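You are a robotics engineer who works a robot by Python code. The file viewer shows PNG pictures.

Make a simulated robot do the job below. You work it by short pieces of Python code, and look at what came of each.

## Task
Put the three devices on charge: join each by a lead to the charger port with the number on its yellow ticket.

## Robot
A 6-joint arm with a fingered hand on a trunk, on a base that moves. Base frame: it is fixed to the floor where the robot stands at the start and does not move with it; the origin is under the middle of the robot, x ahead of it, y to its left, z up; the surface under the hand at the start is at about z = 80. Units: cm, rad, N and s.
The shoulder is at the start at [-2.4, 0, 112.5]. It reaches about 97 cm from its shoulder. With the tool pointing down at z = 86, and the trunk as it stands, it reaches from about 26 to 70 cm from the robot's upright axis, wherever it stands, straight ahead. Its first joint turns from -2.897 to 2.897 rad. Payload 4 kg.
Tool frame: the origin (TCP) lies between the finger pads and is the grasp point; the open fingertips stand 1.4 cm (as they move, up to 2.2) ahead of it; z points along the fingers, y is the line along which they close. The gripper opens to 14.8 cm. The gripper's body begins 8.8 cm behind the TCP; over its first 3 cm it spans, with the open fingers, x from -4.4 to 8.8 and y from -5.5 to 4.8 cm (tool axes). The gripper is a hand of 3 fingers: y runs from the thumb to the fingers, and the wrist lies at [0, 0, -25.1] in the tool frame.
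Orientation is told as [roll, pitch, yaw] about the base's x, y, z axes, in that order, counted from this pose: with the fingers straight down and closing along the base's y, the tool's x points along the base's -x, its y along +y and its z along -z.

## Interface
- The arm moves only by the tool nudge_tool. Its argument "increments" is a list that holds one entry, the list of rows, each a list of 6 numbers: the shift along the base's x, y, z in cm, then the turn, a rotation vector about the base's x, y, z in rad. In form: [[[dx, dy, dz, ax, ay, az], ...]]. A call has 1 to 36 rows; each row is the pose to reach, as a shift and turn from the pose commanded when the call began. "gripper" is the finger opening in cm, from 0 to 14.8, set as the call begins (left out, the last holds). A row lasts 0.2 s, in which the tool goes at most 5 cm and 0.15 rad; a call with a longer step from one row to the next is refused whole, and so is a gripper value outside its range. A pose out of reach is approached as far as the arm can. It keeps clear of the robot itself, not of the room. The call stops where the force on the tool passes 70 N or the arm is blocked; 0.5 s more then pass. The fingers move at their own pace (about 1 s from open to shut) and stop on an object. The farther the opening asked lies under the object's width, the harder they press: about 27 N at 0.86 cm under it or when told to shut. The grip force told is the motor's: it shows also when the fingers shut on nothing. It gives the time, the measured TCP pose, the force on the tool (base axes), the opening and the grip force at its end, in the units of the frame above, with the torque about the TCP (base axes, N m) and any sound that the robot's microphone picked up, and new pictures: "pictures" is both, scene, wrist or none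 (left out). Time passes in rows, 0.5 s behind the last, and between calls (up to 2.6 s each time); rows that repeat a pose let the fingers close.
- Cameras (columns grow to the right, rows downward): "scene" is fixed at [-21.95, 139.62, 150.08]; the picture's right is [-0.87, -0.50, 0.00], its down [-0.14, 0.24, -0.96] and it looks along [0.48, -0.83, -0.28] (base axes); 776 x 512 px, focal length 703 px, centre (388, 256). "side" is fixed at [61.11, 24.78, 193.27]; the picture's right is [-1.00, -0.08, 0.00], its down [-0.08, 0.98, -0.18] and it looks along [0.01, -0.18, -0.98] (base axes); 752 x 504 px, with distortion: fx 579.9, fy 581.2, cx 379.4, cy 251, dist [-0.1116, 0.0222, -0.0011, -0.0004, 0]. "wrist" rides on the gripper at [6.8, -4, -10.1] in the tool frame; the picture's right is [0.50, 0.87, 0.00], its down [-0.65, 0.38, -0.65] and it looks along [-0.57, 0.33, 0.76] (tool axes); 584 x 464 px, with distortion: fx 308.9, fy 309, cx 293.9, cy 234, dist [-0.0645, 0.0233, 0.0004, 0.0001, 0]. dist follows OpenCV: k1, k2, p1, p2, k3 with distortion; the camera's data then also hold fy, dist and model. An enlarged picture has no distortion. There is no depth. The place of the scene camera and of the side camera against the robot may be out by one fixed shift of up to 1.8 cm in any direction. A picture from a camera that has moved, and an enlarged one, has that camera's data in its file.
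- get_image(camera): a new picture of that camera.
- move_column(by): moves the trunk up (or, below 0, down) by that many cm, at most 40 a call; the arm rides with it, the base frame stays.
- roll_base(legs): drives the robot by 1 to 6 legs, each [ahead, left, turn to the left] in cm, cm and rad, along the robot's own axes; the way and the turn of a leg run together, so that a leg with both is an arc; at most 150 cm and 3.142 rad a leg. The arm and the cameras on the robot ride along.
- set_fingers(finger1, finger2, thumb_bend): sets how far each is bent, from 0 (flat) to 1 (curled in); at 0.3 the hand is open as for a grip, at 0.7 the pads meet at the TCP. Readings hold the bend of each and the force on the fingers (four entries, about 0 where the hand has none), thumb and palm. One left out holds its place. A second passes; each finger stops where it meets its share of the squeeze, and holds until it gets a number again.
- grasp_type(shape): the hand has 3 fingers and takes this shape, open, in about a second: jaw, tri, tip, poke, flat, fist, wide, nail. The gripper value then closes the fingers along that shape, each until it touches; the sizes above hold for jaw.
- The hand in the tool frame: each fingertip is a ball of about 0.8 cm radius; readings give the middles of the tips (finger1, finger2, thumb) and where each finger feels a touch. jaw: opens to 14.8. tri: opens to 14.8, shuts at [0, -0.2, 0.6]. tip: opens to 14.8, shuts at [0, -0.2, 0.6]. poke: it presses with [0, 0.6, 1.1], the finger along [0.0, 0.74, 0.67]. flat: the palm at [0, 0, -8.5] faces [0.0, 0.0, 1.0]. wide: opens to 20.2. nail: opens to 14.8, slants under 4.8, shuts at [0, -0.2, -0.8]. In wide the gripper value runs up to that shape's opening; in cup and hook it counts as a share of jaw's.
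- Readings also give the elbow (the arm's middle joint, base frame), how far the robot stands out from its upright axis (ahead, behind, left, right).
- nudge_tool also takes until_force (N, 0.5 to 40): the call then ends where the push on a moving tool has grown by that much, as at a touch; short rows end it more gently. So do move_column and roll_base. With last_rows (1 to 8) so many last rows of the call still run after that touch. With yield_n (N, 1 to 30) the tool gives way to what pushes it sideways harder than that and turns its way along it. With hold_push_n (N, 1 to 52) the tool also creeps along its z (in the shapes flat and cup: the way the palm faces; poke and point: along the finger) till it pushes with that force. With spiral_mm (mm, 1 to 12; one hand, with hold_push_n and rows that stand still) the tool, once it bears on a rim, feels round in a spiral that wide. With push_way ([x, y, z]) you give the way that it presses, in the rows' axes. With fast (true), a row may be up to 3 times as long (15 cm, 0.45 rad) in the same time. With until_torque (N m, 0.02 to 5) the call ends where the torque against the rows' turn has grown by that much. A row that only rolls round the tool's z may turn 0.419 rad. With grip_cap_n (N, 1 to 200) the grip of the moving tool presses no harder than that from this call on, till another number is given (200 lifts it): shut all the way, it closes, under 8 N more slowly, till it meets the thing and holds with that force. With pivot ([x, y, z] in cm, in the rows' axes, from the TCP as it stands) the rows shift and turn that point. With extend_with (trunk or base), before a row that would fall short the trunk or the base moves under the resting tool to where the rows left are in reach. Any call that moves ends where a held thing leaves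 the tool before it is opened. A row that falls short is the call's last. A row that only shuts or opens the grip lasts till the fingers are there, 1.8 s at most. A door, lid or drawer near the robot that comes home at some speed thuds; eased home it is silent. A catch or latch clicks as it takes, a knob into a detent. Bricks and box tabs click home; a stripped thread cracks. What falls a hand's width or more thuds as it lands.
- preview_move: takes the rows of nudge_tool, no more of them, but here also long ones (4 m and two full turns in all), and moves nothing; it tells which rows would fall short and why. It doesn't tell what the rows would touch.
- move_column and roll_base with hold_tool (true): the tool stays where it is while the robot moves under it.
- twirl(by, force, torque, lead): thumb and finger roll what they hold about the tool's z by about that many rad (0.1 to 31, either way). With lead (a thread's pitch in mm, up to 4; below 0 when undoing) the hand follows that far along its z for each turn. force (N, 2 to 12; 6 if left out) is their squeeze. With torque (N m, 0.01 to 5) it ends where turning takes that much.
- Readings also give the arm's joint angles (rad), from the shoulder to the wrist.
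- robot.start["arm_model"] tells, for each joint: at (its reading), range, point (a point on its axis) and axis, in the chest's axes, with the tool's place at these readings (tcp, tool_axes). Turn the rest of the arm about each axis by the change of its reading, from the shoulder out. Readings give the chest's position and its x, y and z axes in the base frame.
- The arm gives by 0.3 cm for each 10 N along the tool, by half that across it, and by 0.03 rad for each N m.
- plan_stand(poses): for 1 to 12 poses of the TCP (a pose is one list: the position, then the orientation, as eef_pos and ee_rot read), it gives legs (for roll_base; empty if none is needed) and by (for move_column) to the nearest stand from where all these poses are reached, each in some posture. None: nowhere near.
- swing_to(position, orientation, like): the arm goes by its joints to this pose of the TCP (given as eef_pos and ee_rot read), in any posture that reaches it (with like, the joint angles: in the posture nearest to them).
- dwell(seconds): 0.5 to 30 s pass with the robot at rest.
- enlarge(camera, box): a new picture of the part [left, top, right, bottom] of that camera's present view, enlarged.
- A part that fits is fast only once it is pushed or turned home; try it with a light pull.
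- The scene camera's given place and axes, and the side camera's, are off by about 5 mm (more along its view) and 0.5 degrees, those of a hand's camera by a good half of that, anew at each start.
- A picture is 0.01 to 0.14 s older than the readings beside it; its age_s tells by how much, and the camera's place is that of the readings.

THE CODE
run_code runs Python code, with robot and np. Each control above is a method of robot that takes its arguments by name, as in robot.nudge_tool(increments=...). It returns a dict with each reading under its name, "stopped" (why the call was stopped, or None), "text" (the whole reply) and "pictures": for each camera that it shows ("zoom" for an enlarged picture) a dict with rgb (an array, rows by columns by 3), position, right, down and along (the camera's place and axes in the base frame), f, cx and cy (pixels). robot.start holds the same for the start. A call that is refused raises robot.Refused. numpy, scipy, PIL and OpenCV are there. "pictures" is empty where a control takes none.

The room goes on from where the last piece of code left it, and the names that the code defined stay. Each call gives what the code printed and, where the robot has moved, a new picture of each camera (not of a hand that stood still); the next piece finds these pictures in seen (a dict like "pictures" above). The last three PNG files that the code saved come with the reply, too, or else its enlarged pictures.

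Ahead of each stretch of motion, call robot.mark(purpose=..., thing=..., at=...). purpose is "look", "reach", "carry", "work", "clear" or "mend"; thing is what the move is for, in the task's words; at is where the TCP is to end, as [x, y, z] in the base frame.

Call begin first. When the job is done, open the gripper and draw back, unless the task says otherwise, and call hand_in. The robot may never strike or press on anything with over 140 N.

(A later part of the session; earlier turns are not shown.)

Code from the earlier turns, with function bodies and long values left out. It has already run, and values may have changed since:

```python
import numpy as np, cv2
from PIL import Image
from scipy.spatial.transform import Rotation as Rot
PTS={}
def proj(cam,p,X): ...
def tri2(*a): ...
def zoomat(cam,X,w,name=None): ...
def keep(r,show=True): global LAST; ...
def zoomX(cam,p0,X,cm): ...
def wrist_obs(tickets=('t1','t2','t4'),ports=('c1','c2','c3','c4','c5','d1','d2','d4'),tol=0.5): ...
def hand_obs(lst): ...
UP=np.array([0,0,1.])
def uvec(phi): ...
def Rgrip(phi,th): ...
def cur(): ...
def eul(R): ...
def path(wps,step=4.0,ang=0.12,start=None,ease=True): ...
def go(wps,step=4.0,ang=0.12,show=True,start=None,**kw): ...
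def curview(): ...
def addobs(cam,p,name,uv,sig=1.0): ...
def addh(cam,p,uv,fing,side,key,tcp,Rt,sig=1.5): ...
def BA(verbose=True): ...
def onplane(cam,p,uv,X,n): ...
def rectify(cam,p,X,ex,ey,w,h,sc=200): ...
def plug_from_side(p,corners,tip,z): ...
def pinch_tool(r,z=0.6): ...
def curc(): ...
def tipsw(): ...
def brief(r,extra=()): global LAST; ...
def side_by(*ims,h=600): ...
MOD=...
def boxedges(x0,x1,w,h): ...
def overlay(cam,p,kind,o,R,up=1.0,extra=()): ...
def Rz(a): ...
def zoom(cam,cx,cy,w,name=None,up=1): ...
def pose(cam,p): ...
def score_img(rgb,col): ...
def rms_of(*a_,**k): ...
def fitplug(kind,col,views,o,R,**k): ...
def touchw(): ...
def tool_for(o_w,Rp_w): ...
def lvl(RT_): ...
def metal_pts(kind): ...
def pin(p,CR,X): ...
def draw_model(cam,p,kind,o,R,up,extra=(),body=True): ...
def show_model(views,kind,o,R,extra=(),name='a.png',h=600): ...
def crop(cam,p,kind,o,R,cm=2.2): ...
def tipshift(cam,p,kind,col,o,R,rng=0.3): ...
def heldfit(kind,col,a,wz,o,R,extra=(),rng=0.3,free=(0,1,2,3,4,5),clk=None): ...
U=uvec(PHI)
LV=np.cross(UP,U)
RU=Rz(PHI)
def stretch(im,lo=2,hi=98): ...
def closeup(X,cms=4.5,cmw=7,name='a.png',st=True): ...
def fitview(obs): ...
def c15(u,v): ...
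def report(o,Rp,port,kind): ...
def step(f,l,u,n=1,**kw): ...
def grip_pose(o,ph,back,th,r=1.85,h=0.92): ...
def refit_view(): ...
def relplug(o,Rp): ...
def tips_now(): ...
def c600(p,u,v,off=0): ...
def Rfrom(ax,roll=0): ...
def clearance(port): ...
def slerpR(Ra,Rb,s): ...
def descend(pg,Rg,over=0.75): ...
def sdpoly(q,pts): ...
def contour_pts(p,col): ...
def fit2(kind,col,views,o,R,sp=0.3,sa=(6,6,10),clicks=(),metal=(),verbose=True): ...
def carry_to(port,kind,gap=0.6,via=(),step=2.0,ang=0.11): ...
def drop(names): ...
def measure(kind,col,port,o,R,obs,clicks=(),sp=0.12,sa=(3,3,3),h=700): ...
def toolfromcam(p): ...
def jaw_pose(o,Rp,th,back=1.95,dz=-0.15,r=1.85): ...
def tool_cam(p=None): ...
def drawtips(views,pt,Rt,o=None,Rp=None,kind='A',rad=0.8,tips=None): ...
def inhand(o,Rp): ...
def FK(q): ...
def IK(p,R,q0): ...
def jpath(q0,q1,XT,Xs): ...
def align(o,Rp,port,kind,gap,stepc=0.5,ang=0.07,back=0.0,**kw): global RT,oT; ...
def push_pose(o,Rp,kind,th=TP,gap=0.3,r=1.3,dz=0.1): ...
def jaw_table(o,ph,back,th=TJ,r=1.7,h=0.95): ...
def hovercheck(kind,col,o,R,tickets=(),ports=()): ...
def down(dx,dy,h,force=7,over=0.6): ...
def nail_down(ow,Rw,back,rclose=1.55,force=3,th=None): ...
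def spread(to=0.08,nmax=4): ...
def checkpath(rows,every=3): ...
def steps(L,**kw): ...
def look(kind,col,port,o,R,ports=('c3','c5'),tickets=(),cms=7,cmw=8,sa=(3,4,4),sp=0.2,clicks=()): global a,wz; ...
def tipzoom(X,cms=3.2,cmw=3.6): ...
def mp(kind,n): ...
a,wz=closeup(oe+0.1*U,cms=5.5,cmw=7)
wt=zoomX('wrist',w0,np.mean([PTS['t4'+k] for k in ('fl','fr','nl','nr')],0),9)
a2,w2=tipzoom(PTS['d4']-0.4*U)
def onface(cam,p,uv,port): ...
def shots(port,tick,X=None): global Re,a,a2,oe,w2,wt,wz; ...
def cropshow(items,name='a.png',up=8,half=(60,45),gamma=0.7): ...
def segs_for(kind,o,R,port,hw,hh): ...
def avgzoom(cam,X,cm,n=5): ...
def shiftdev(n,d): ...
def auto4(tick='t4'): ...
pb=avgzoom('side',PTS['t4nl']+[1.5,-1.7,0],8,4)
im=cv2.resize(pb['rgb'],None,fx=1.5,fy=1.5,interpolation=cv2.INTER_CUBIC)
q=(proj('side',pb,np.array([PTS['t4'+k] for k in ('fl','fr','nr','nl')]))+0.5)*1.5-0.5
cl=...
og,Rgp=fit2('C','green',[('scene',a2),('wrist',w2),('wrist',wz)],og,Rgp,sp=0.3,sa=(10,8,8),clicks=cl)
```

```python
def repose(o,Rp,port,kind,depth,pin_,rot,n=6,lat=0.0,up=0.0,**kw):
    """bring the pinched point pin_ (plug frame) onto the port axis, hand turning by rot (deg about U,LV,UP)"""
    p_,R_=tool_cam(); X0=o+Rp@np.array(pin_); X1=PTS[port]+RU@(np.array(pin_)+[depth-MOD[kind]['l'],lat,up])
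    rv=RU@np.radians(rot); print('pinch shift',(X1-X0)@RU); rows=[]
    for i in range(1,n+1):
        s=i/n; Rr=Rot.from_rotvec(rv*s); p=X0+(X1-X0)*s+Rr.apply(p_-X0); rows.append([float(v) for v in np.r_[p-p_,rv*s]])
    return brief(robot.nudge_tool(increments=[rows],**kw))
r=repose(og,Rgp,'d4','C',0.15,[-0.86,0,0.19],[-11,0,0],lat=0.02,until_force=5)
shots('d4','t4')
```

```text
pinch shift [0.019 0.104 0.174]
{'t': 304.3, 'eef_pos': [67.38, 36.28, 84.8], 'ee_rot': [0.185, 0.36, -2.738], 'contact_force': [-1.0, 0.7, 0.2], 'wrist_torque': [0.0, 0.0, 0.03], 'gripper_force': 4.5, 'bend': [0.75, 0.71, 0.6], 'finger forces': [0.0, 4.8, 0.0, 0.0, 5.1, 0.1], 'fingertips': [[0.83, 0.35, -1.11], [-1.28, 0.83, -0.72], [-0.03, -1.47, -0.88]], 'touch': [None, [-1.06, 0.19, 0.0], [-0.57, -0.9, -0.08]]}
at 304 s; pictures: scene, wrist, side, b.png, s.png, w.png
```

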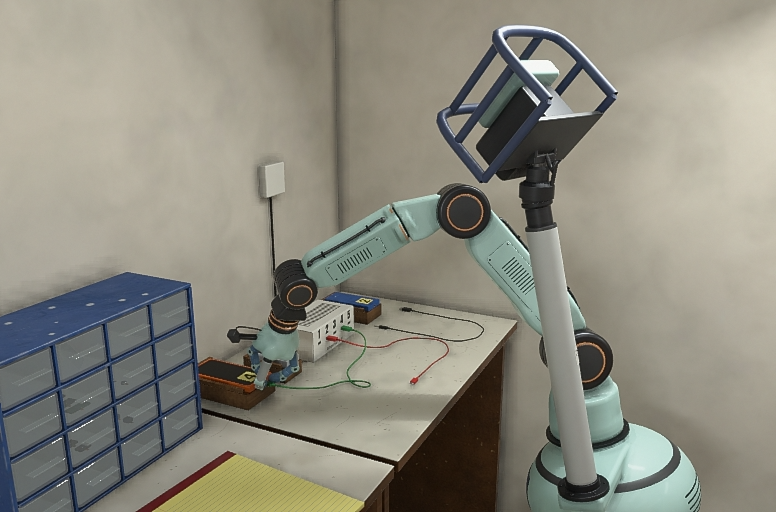

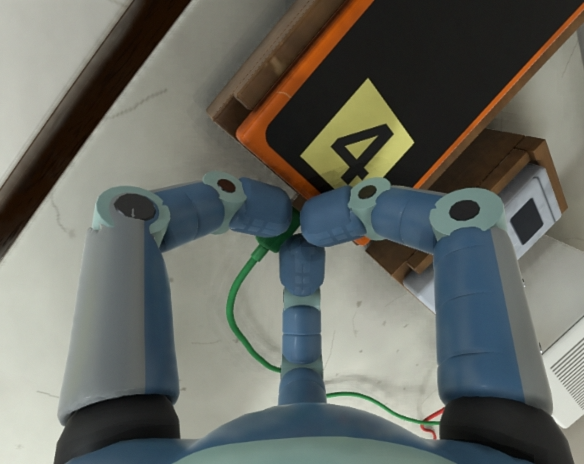

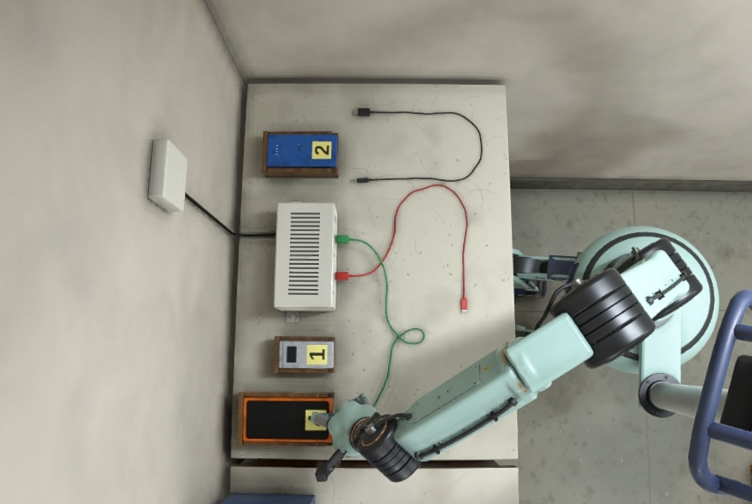

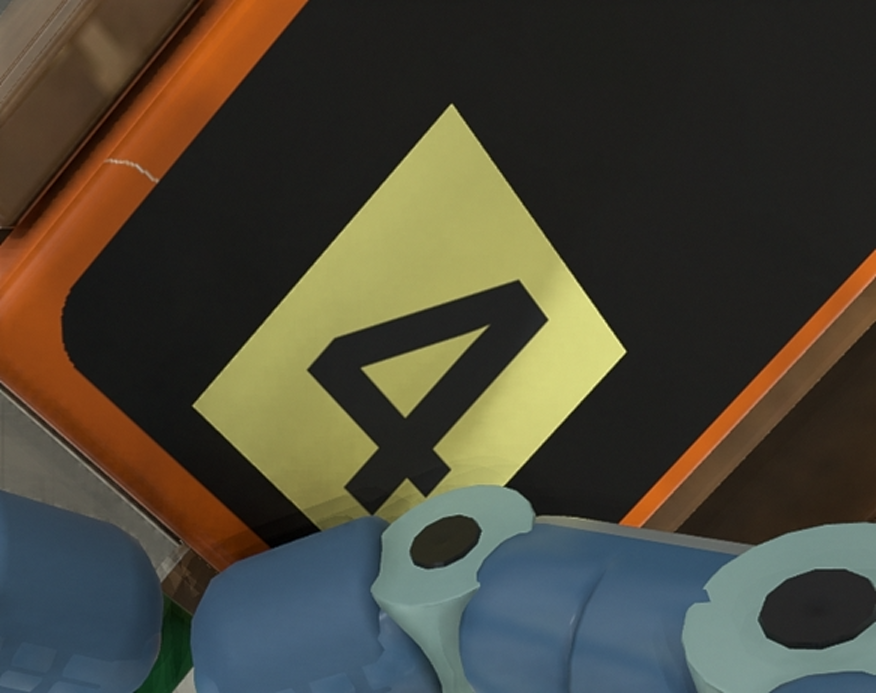

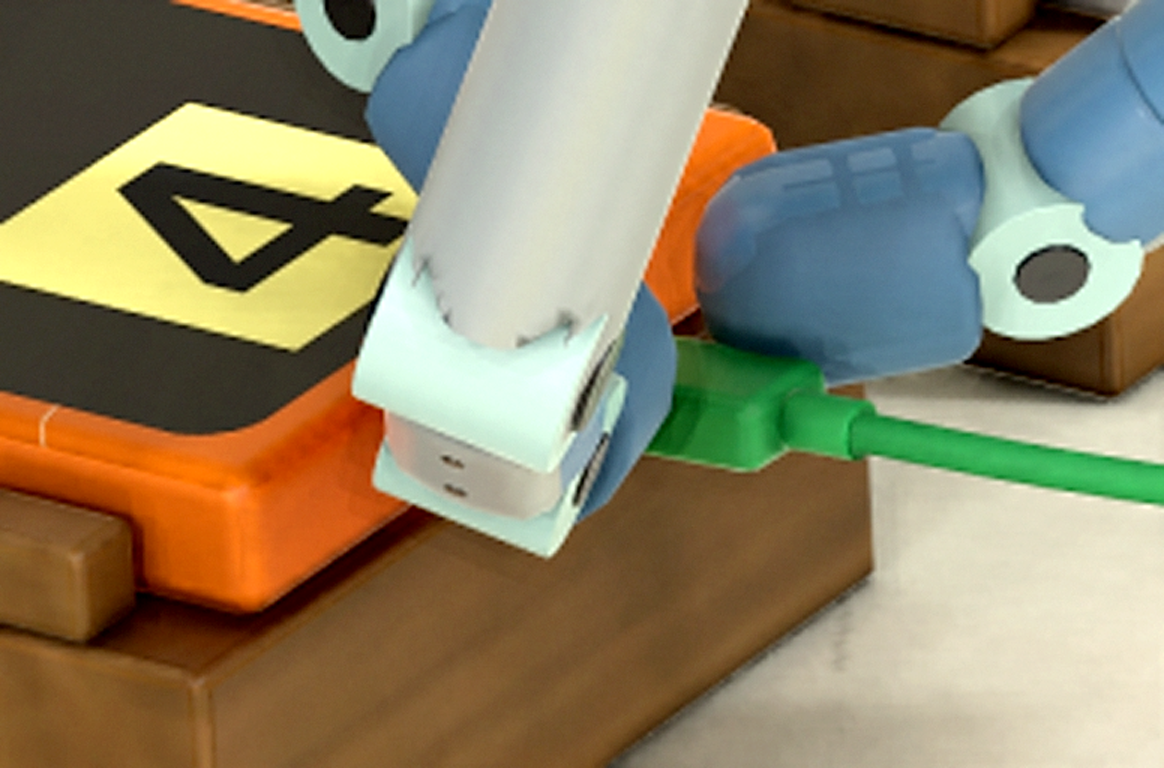

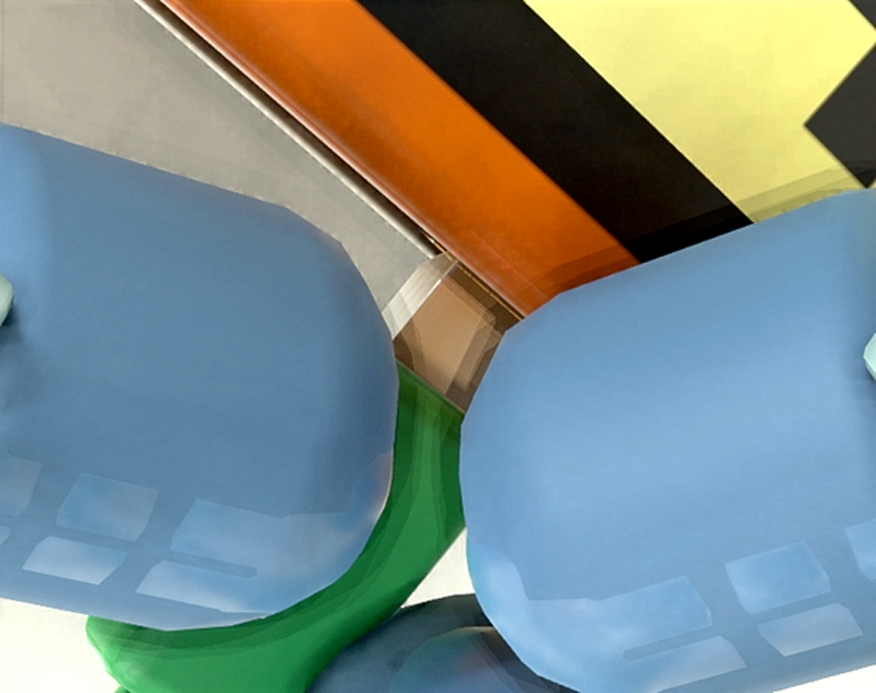

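```python
shiftdev('4',0.045*U+0.0*LV)
print('scene pred',(proj('scene',a2,PTS['t4nl'])[0]+0.5)*1.5-0.5,(proj('scene',a2,PTS['t4fr'])[0]+0.5)*1.5-0.5)
fitview([(wt,PTS['t4nl'],c15(192,406)),(wt,PTS['t4fl'],c15(452,103)),(wt,PTS['t4fr'],c15(627,351))])
cl=[('wrist',w2,mp('C','tlc'),c15(444,278)),('scene',a2,[-2.9,0,0],c15(862,430))]
og,Rgp=fit2('C','green',[('scene',a2),('wrist',w2),('wrist',wz)],PTS['d4']-0.53*U+0.05*LV,RU@Rz(0.05),sp=0.3,sa=(10,8,8),clicks=cl); report(og,Rgp,'d4','C'); inhand(og,Rgp)
show_model([('scene',a2),('wrist',w2)],'C',og,Rgp,extra=[og+Rgp@[-2.9,0,0]],h=700)
```

```text
scene pred [291.717 350.132] [188.678 102.174]
view e [ 0.216  0.054 -0.058  0.    -0.    -0.002] res [ 0.002 -0.02   0.008 -0.003 -0.008  0.018]
plug o [67.481 36.51  84.164] rpy [8.5 2.4 7.1] sd [0.02 0.02 0.04] [2.4 1.4 1.1] n,rms [(41, 0.004), (31, 0.008), (22, 0.011)] clk [ 0.   -0.02 -0.    0.01]
tip rel. port (ahead,left,up) [ 0.124  0.049 -0.036] angles rel [8.5 2.4 2.8]
tips [[0.36, 0.08, 1.98], [-1.24, -1.1, 1.06], [-0.66, 1.45, 0.89]]
touch [[-0.87, -0.6, 0.29], [-0.69, 0.58, 0.19]]
hand rel [ -6.7 -27.5 -12.6]
at 304 s; pictures: a.png
```

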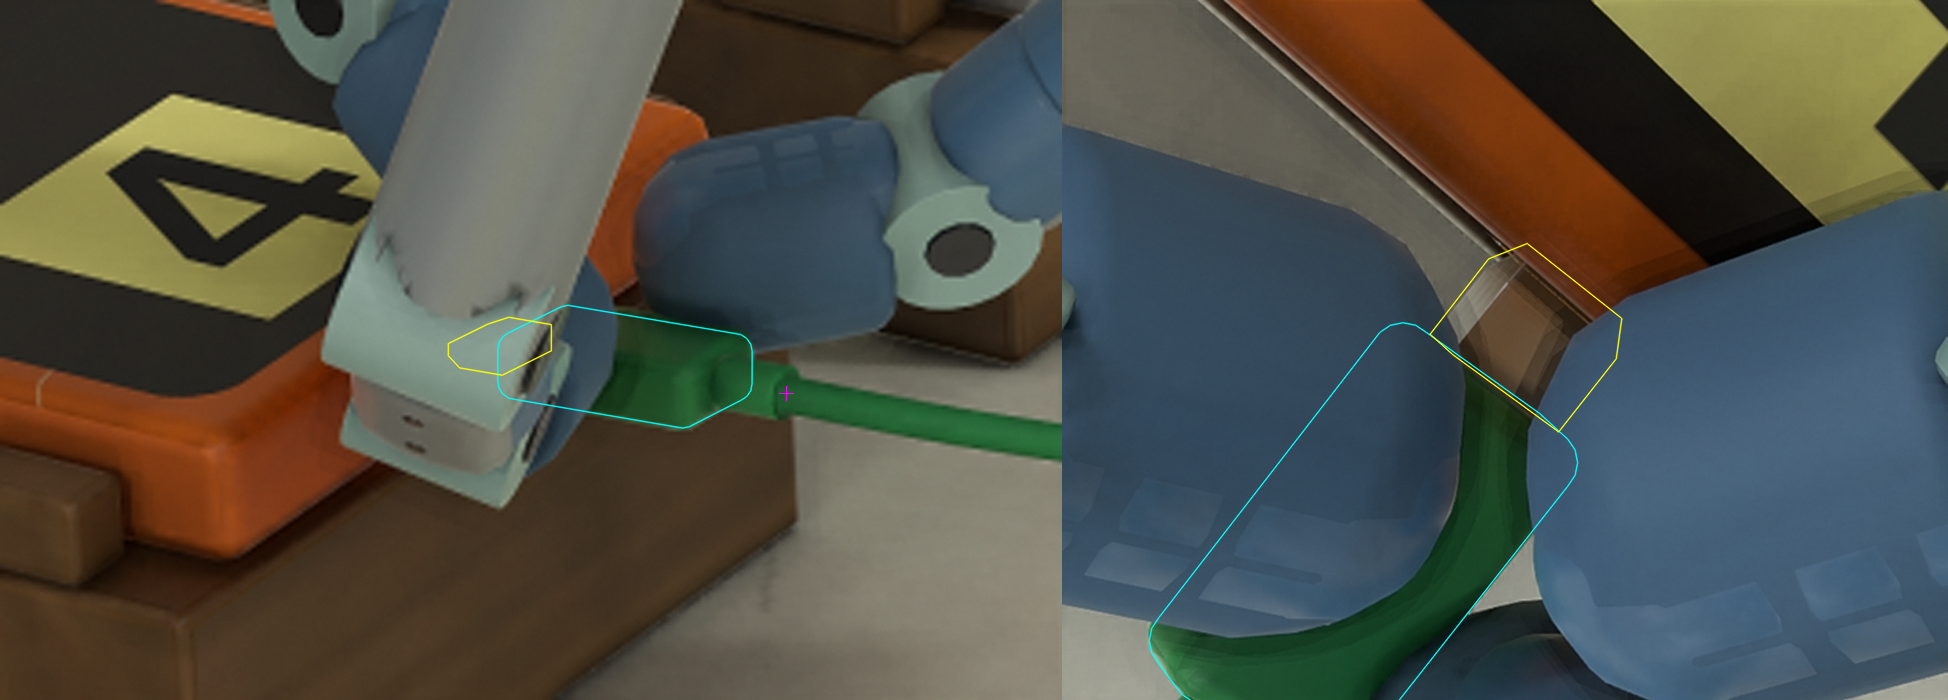

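```python
r=steps([(0.02,0.0,-0.03),(0.04,0.0,-0.07),(0.07,0.0,-0.11),(0.1,0.0,-0.14),(0.13,0.0,-0.15),(0.16,0.0,-0.15)],grip_cap_n=13,until_force=7)
shots('d4','t4')
```

```text
{'t': 305.8, 'eef_pos': [67.45, 36.31, 84.55], 'ee_rot': [0.185, 0.359, -2.738], 'contact_force': [-2.8, -0.2, 0.4], 'wrist_torque': [-0.01, 0.02, 0.04], 'gripper_force': 6.1, 'bend': [0.75, 0.72, 0.6], 'finger forces': [0.0, 5.9, 0.0, 0.0, 6.1, 0.0], 'fingertips': [[0.69, 0.4, -1.0], [-1.18, 0.7, -0.81], [-0.03, -1.47, -0.88]], 'touch': [None, [-1.03, 0.05, -0.09], [-0.37, -1.02, 0.01]]}
at 306 s; pictures: scene, wrist, side, b.png, s.png, w.png
```

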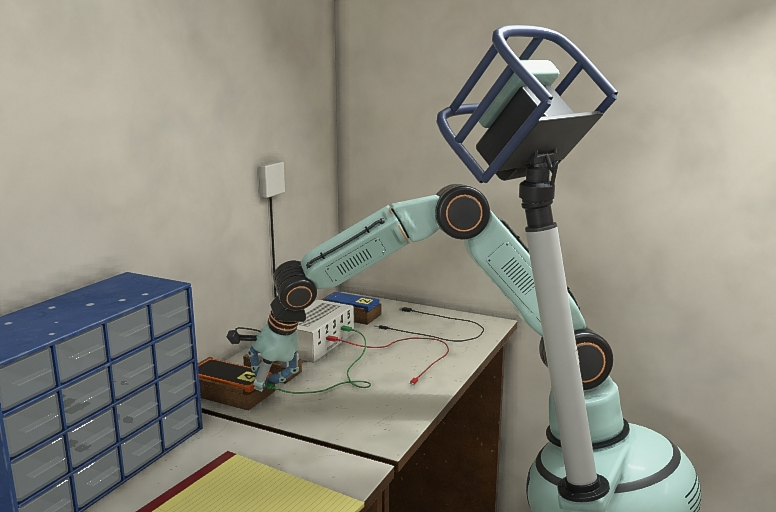

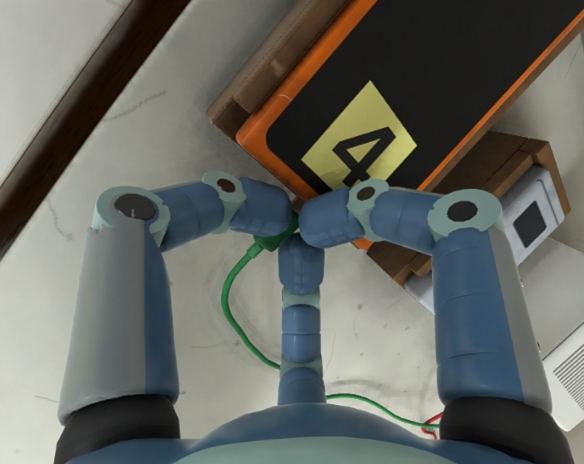

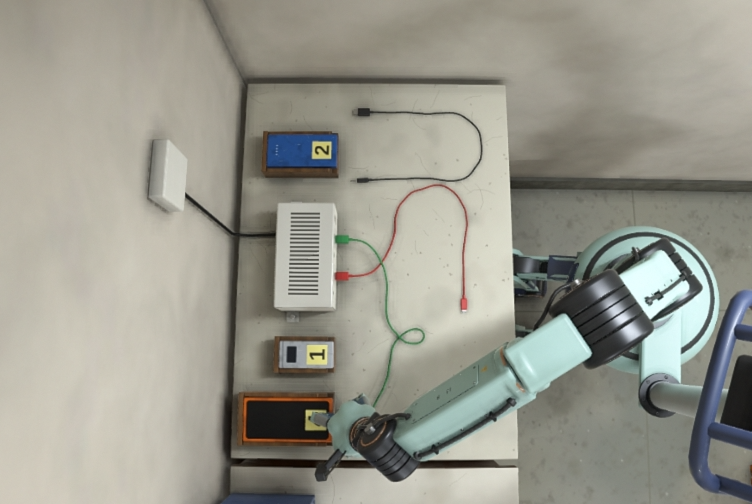

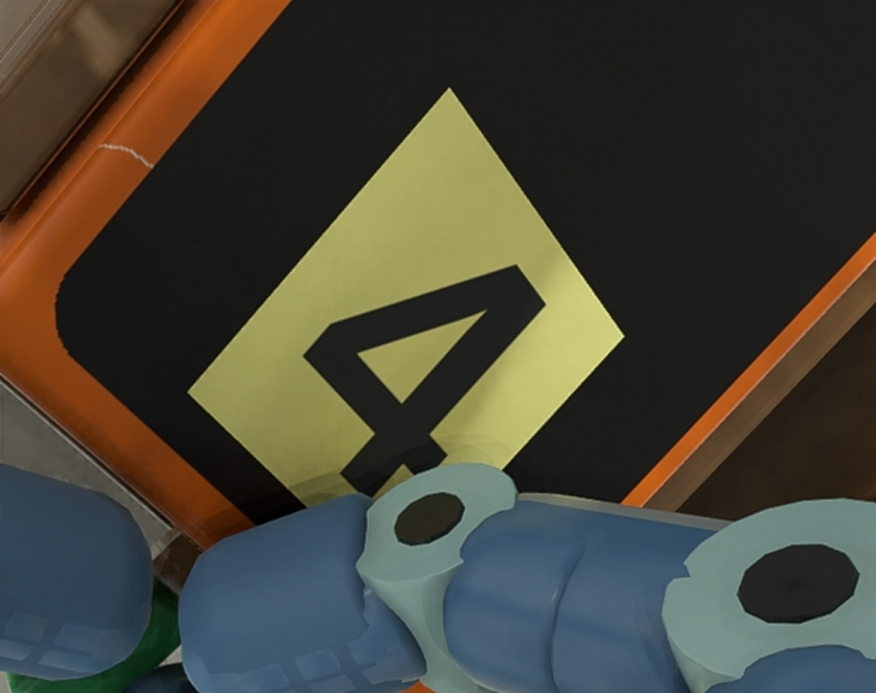

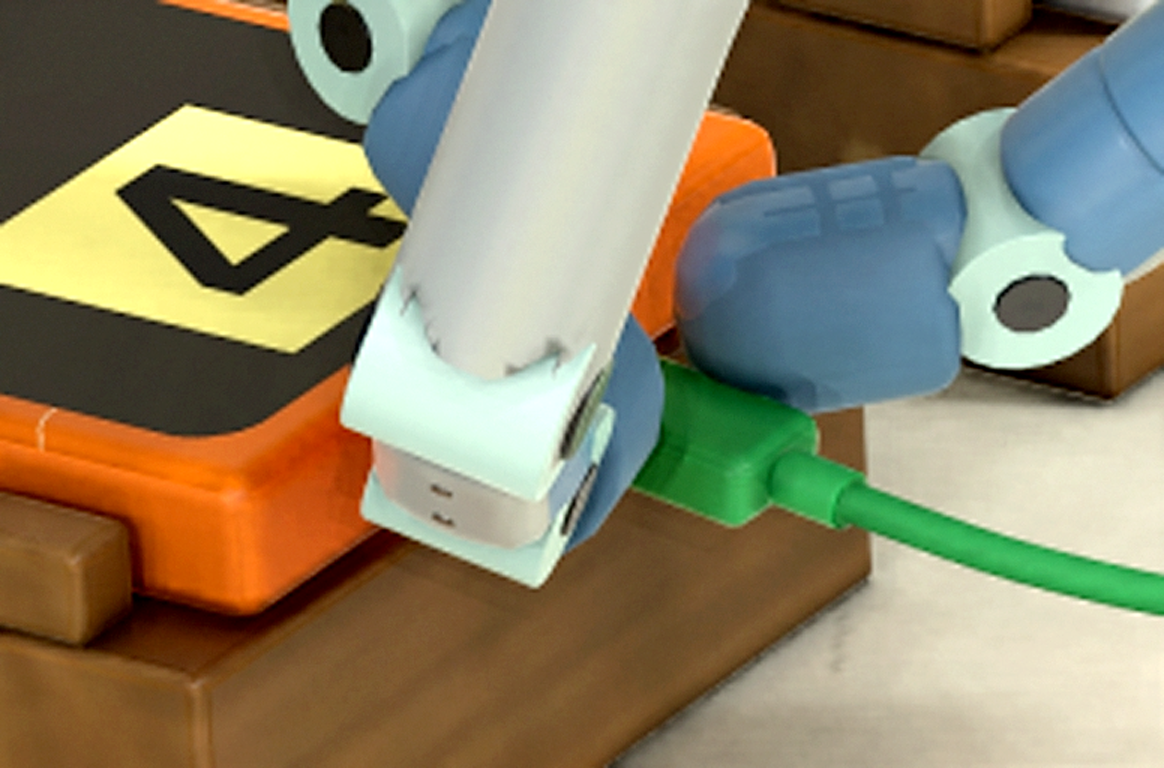

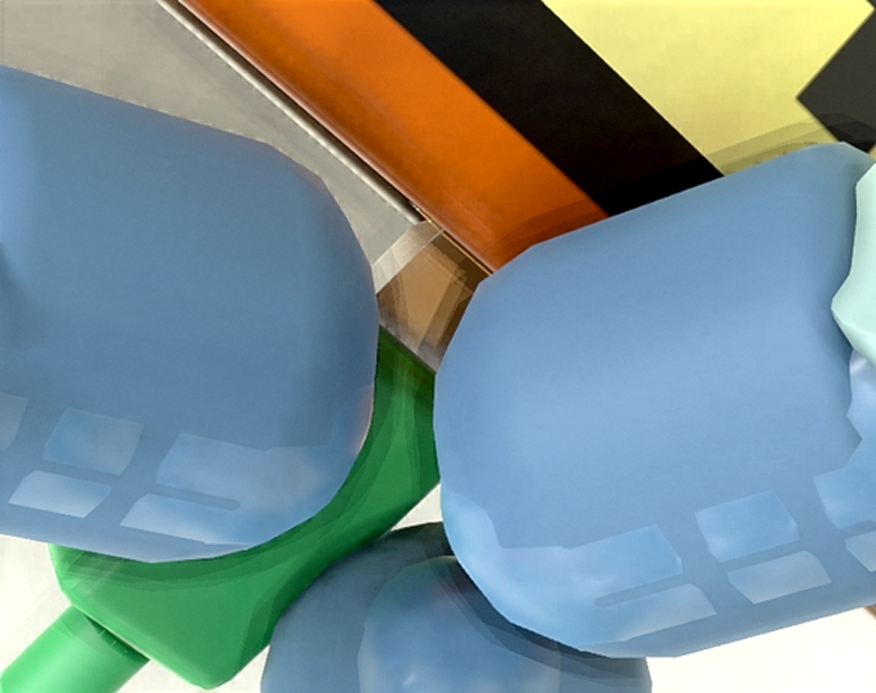

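```python
r=steps([(-0.08,0,0.08),(-0.17,0,0.17),(-0.26,0,0.24),(-0.26,0,0.24),(-0.26,0,0.24),(-0.26,0,0.24)])
shots('d4','t4')
```

```text
{'t': 307.2, 'eef_pos': [67.24, 36.39, 84.83], 'ee_rot': [0.185, 0.36, -2.738], 'contact_force': [0.3, -1.4, -0.7], 'wrist_torque': [-0.02, -0.01, 0.0], 'gripper_force': 6.5, 'bend': [0.75, 0.74, 0.64], 'finger forces': [0.0, 0.0, 0.0, 0.1, 0.0, 0.1], 'fingertips': [[0.62, 0.4, -0.79], [-0.81, 0.32, -0.76], [0.0, -0.74, -0.72]], 'stopped': 'stopped in row 4: the held thing left the tool; the commanded pose is now the measured one'}
  >> stopped in row 4: the held thing left the tool; the commanded pose is now the measured one
at 307 s; pictures: scene, wrist, side, b.png, s.png, w.png
```

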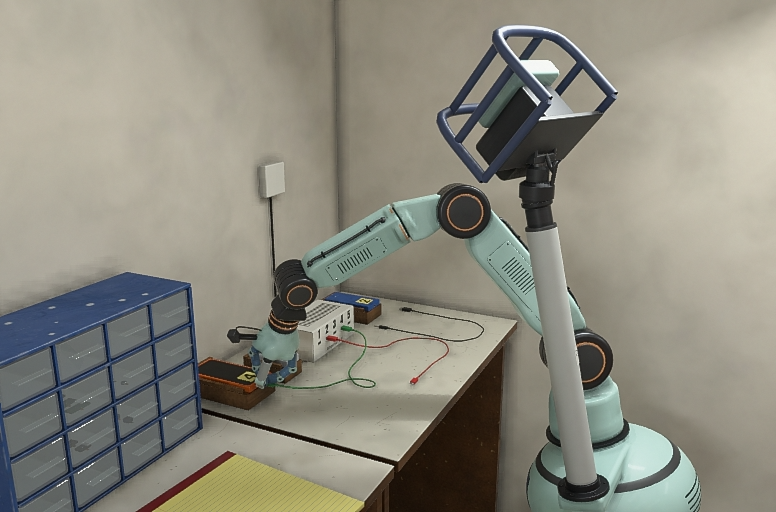

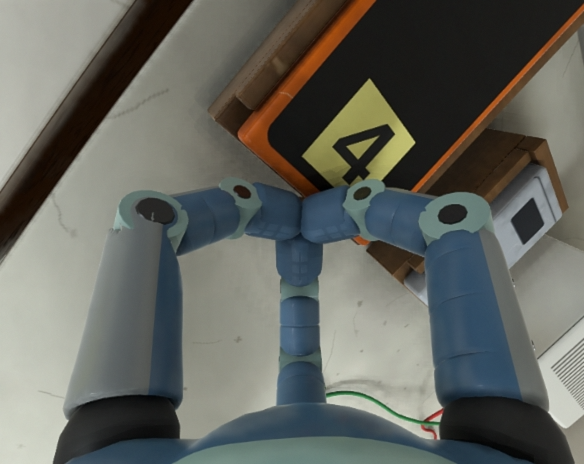

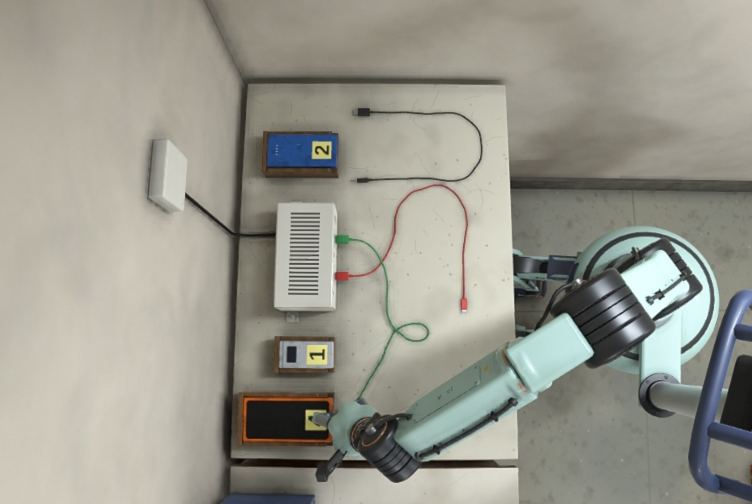

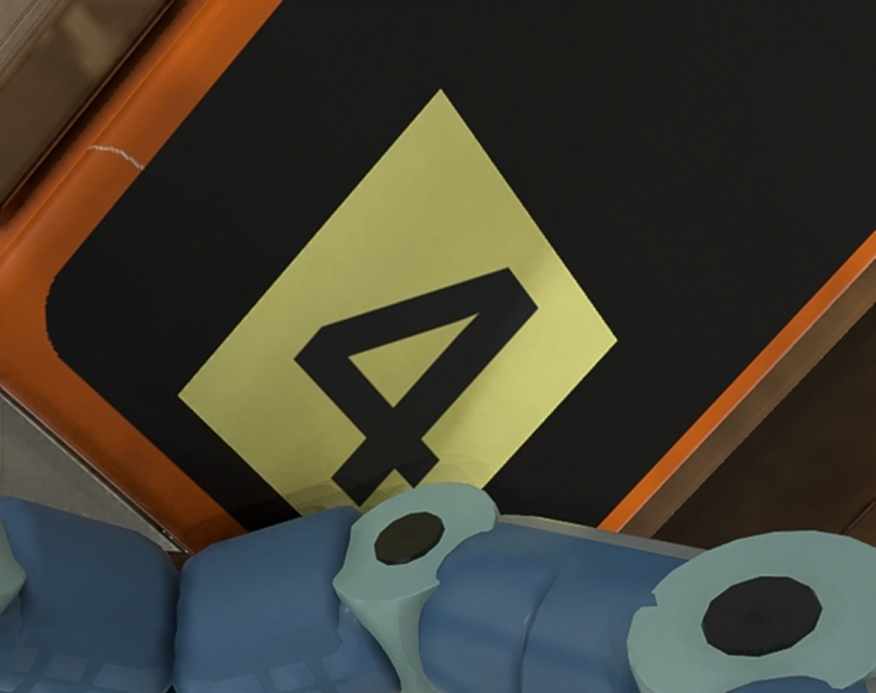

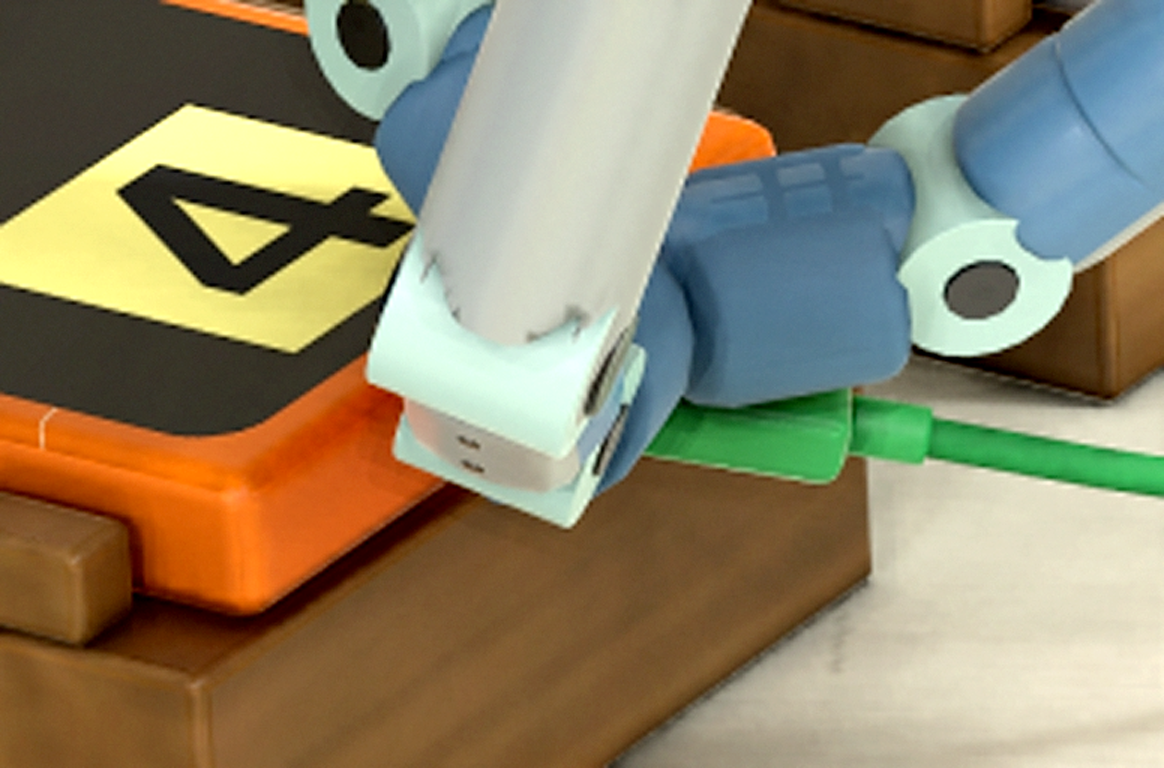

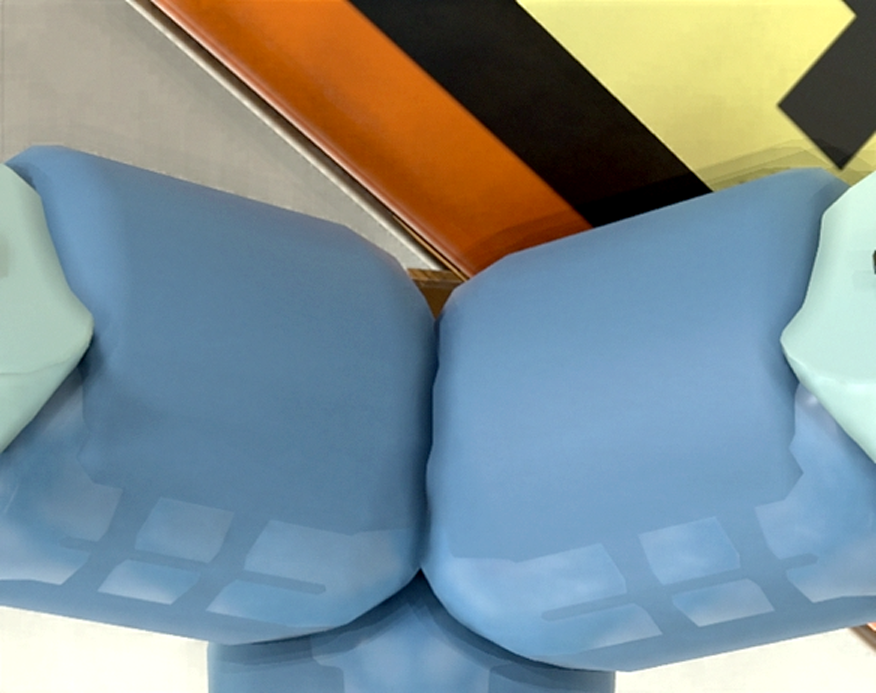

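```python
a=avgzoom('scene',PTS['d4']-2*U,9,3); b=avgzoom('side',PTS['d4']-3*U-2*LV,16,2)
R0=RU@Rz(np.radians(30)); o0=PTS['d4']+0.05*U-R0@[0.66,0,0]
cl=[('scene',a2,[-2.9,0,0],c15(930,435))]
og,Rgp=fit2('C','green',[('scene',a2)],o0,R0,sp=np.array([0.12,0.12,0.06]),sa=(10,8,12),clicks=cl); report(og,Rgp,'d4','C'); inhand(og,Rgp)
show_model([('scene',a),('side',b)],'C',og,Rgp,extra=[og+Rgp@[-2.9,0,0]],h=700)
```

```text
plug o [67.345 36.315 84.205] rpy [ -9.3 -10.2  29.1] sd [0.03 0.09 0.05] [5.9 4.2 6.8] n,rms [(64, 0.008)] clk [-0.   -0.01]
tip rel. port (ahead,left,up) [-0.096  0.105  0.149] angles rel [ -9.3 -10.2  24.8]
tips [[0.55, -0.28, 1.57], [-0.83, -0.03, 1.31], [0.11, 0.92, 1.36]]
hand rel [  2.8  -9.3 -37.7]
at 307 s; pictures: none, as the robot has not moved
```

View /workdir/runs/start0/a.png

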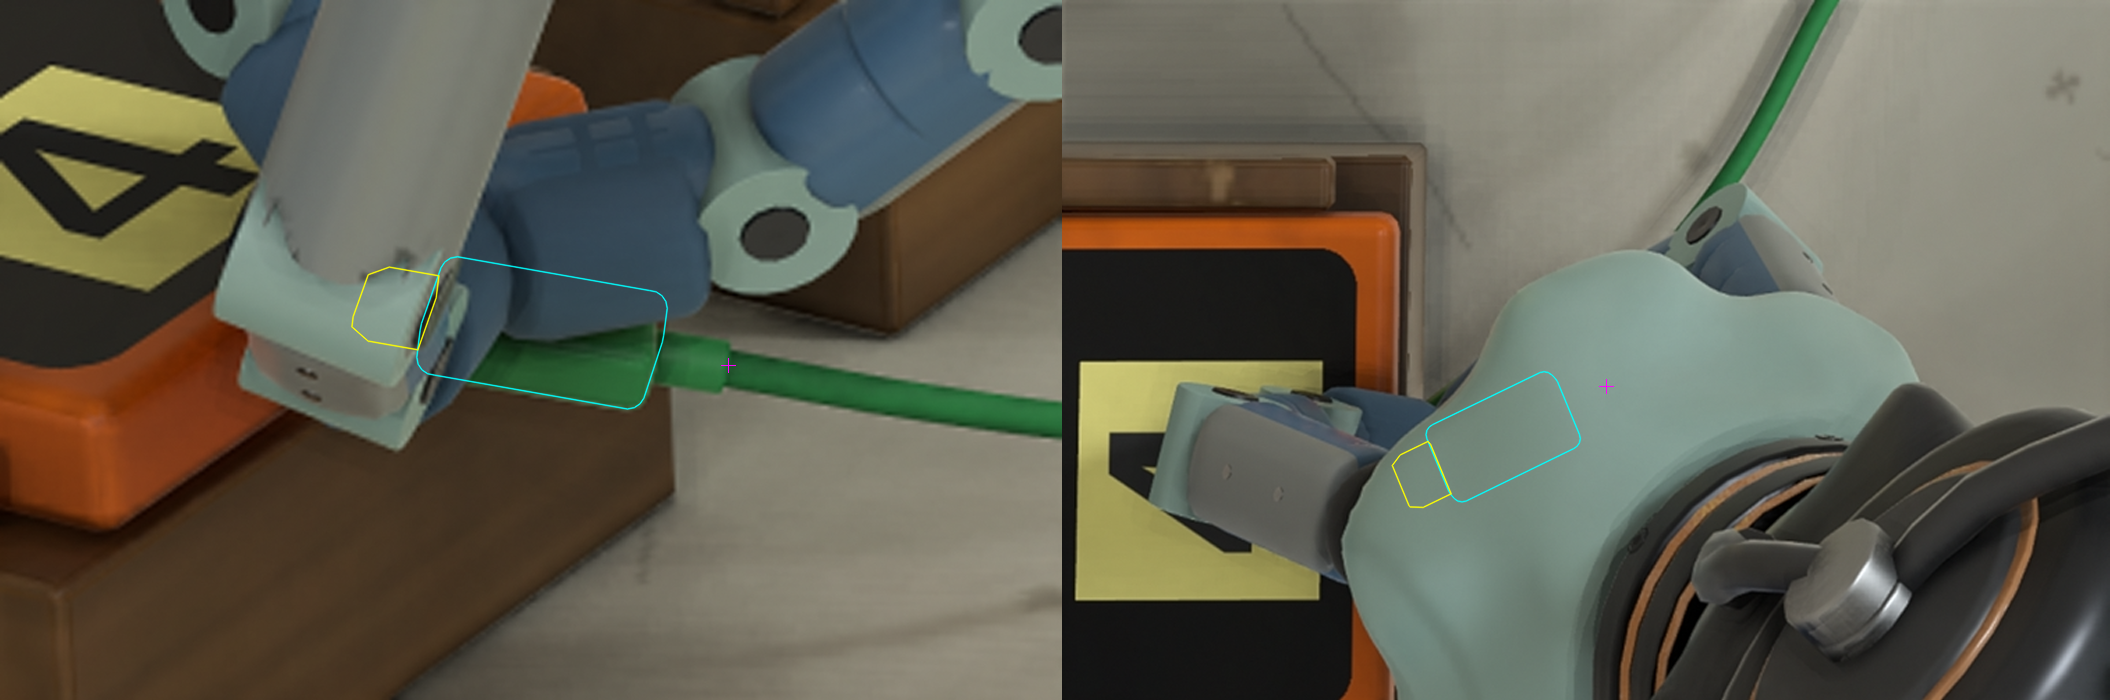

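```python
robot.mark(purpose='mend',thing='green lead: small plug slipped and hangs askew, grip it anew with the pads',at=[66.2,35.0,84.6])
p_,R_=cur(); R1=Rgrip(np.radians(4.3+25),np.radians(30))
rows=path([(p_+[-0.1,0,0.8],R_),(p_+[-1.2,-0.9,2.7],R1)],step=1.0,ang=0.1)
print(len(rows)); checkpath(rows,2)
r=brief(robot.nudge_tool(increments=[rows],grip_cap_n=200,gripper=1.0))
r=brief(robot.set_fingers(finger1=0.0,finger2=0.6,thumb_bend=0.54))
a,wz=closeup(PTS['d4']-1.2*U-0.8*LV,cms=8,cmw=9)
```

```text
10
wrist [[-0.54, 0.81, 2.12], [-0.52, 0.78, 2.02], [-0.48, 0.67, 1.8], [-0.38, 0.56, 1.53], [-0.24, 0.49, 1.23]] min|q5| 0.4754082481446597 max dq 0.1661409790049886
every row is in reach
fingertips at the last pose, as now bent (base frame): [[66.3, 35.6, 88.6], [65.7, 34.5, 87.8], [65.2, 35.8, 87.9]]
{'t': 309.5, 'eef_pos': [66.05, 35.49, 87.57], 'ee_rot': [0.28, 0.449, -2.047], 'contact_force': [-0.4, 0.6, -0.3], 'wrist_torque': [-0.02, 0.01, 0.0], 'gripper_force': 0.1, 'bend': [0.72, 0.73, 0.61], 'finger forces': [0.0, 0.0, 0.0, 0.0, 0.0, 0.1], 'fingertips': [[1.14, 0.6, -0.76], [-1.1, 0.64, -0.76], [0.01, -1.35, -0.73]]}
{'t': 310.8, 'eef_pos': [66.06, 35.49, 87.55], 'ee_rot': [0.28, 0.449, -2.048], 'contact_force': [0.7, 0.7, -0.3], 'mean force': [0.04, 0.17, 0.12], 'wrist_torque': [0.01, -0.01, 0.01], 'gripper_force': 0.0, 'bend': [0.38, 0.6, 0.54], 'finger forces': [0.0, 0.0, 0.0, 0.0, 0.0, 0.1], 'fingertips': [[5.81, 3.42, 0.31], [-2.25, 1.28, 0.6], [0.11, -3.44, 0.4]]}
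at 311 s; pictures: scene, wrist, side, s.png, w.png
```

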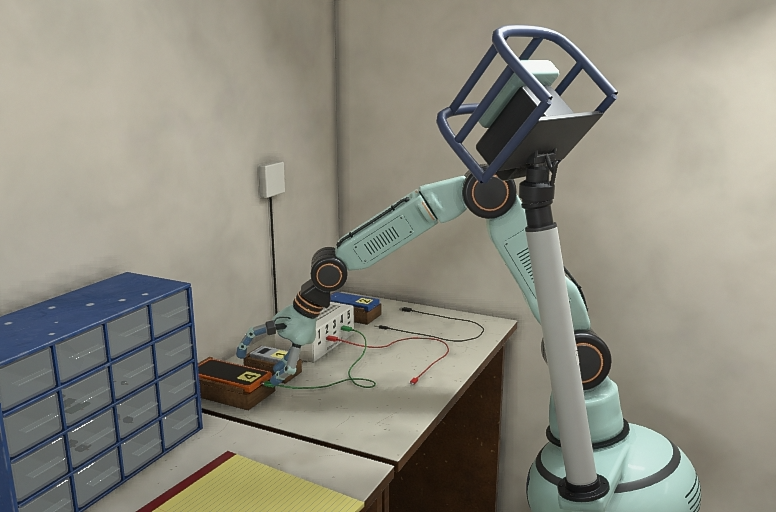

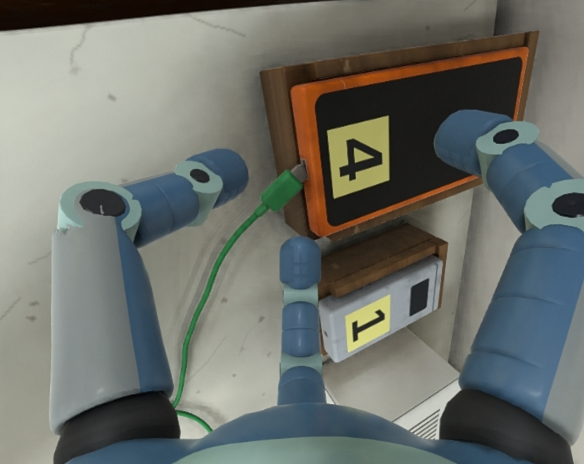

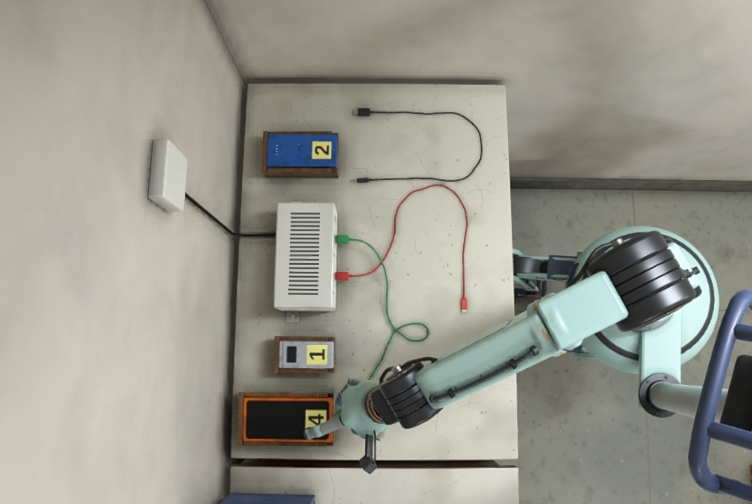

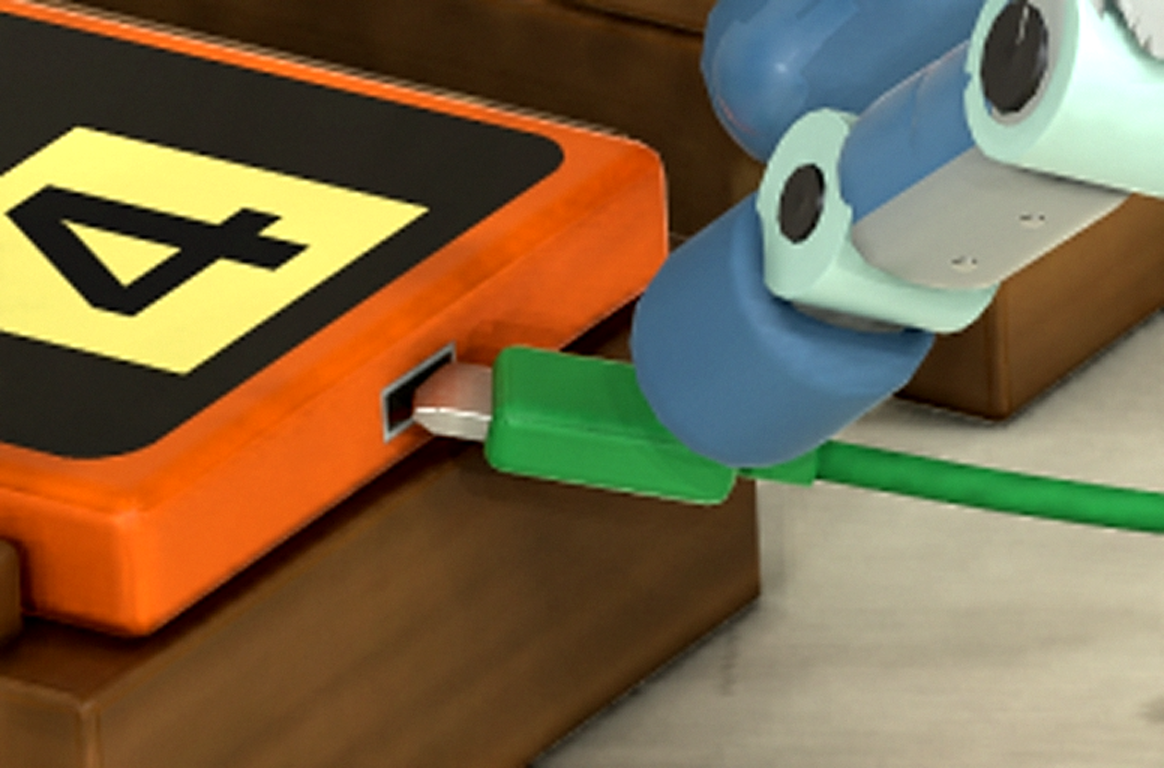

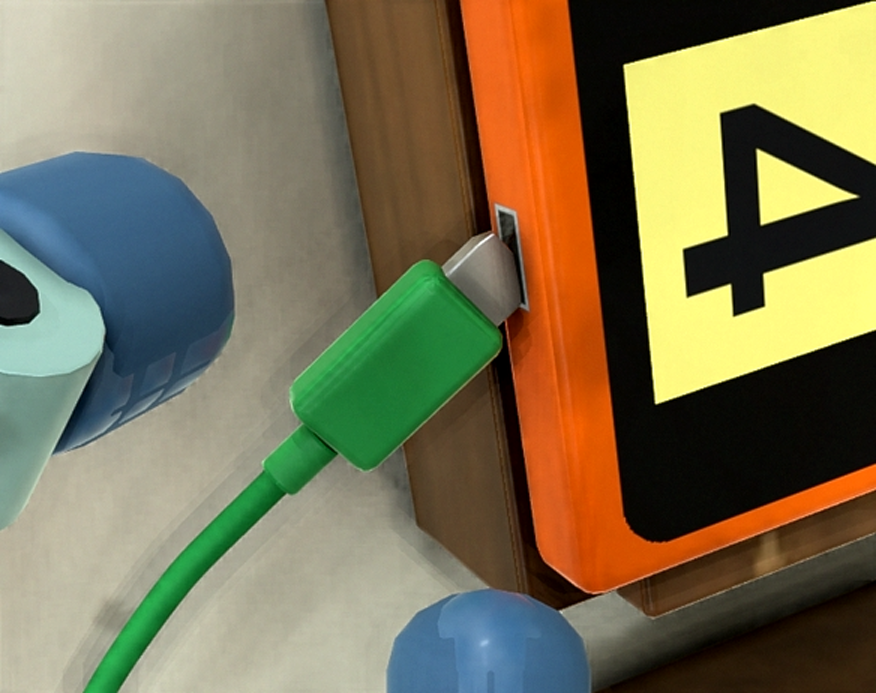

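```python
r=brief(robot.set_fingers(finger1=0.0))
a,wz=closeup(PTS['d4']-1.2*U-0.8*LV,cms=8,cmw=9)
print('scene pred',(proj('scene',a,PTS['t4nl'])[0]+0.5)*1.5-0.5,(proj('scene',a,PTS['t4nr'])[0]+0.5)*1.5-0.5)
wrist_obs(('t4',),()); refit_view()
og,Rgp=fit2('C','green',[('scene',a),('wrist',wz)],og,RU@Rot.from_euler('xyz',[-5,-8,32],degrees=True).as_matrix(),sp=0.3,sa=(10,8,12)); report(og,Rgp,'d4','C'); inhand(og,Rgp)
show_model([('scene',a),('wrist',wz)],'C',og,Rgp,extra=[og+Rgp@[-2.9,0,0]],h=700)
```

```text
{'t': 312.1, 'eef_pos': [66.06, 35.49, 87.55], 'ee_rot': [0.28, 0.449, -2.048], 'contact_force': [-0.1, -0.5, -0.6], 'mean force': [0.16, 0.03, -0.09], 'wrist_torque': [0.03, -0.01, -0.02], 'gripper_force': 0.0, 'bend': [0.09, 0.6, 0.54], 'finger forces': [0.0, 0.0, 0.0, 0.1, 0.0, 0.0], 'fingertips': [[9.23, 5.35, -0.9], [-2.25, 1.28, 0.6], [-0.05, -3.81, 0.6]]}
scene pred [178.917 374.132] [425.257 209.932]
[('t4', array([-0.2,  0.1]))]
view e [ 0.198  0.079  0.058  0.    -0.    -0.001] res [ 0.     0.007 -0.003  0.007  0.009 -0.012 -0.001 -0.005]
plug o [67.557 36.155 84.007] rpy [ -5.1 -14.3  40.1] sd [0.02 0.01 0.01] [2.8 1.  0.9] n,rms [(111, 0.017), (106, 0.018)] clk []
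tip rel. port (ahead,left,up) [ 0.033  0.031 -0.003] angles rel [ -5.1 -14.3  35.8]
tips [[9.35, -1.98, 7.34], [-2.01, -1.86, 2.69], [-1.57, 3.67, 2.75]]
hand rel [  2.4 -15.1 -11.5]
at 312 s; pictures: scene, wrist, side, s.png, w.png, a.png
```

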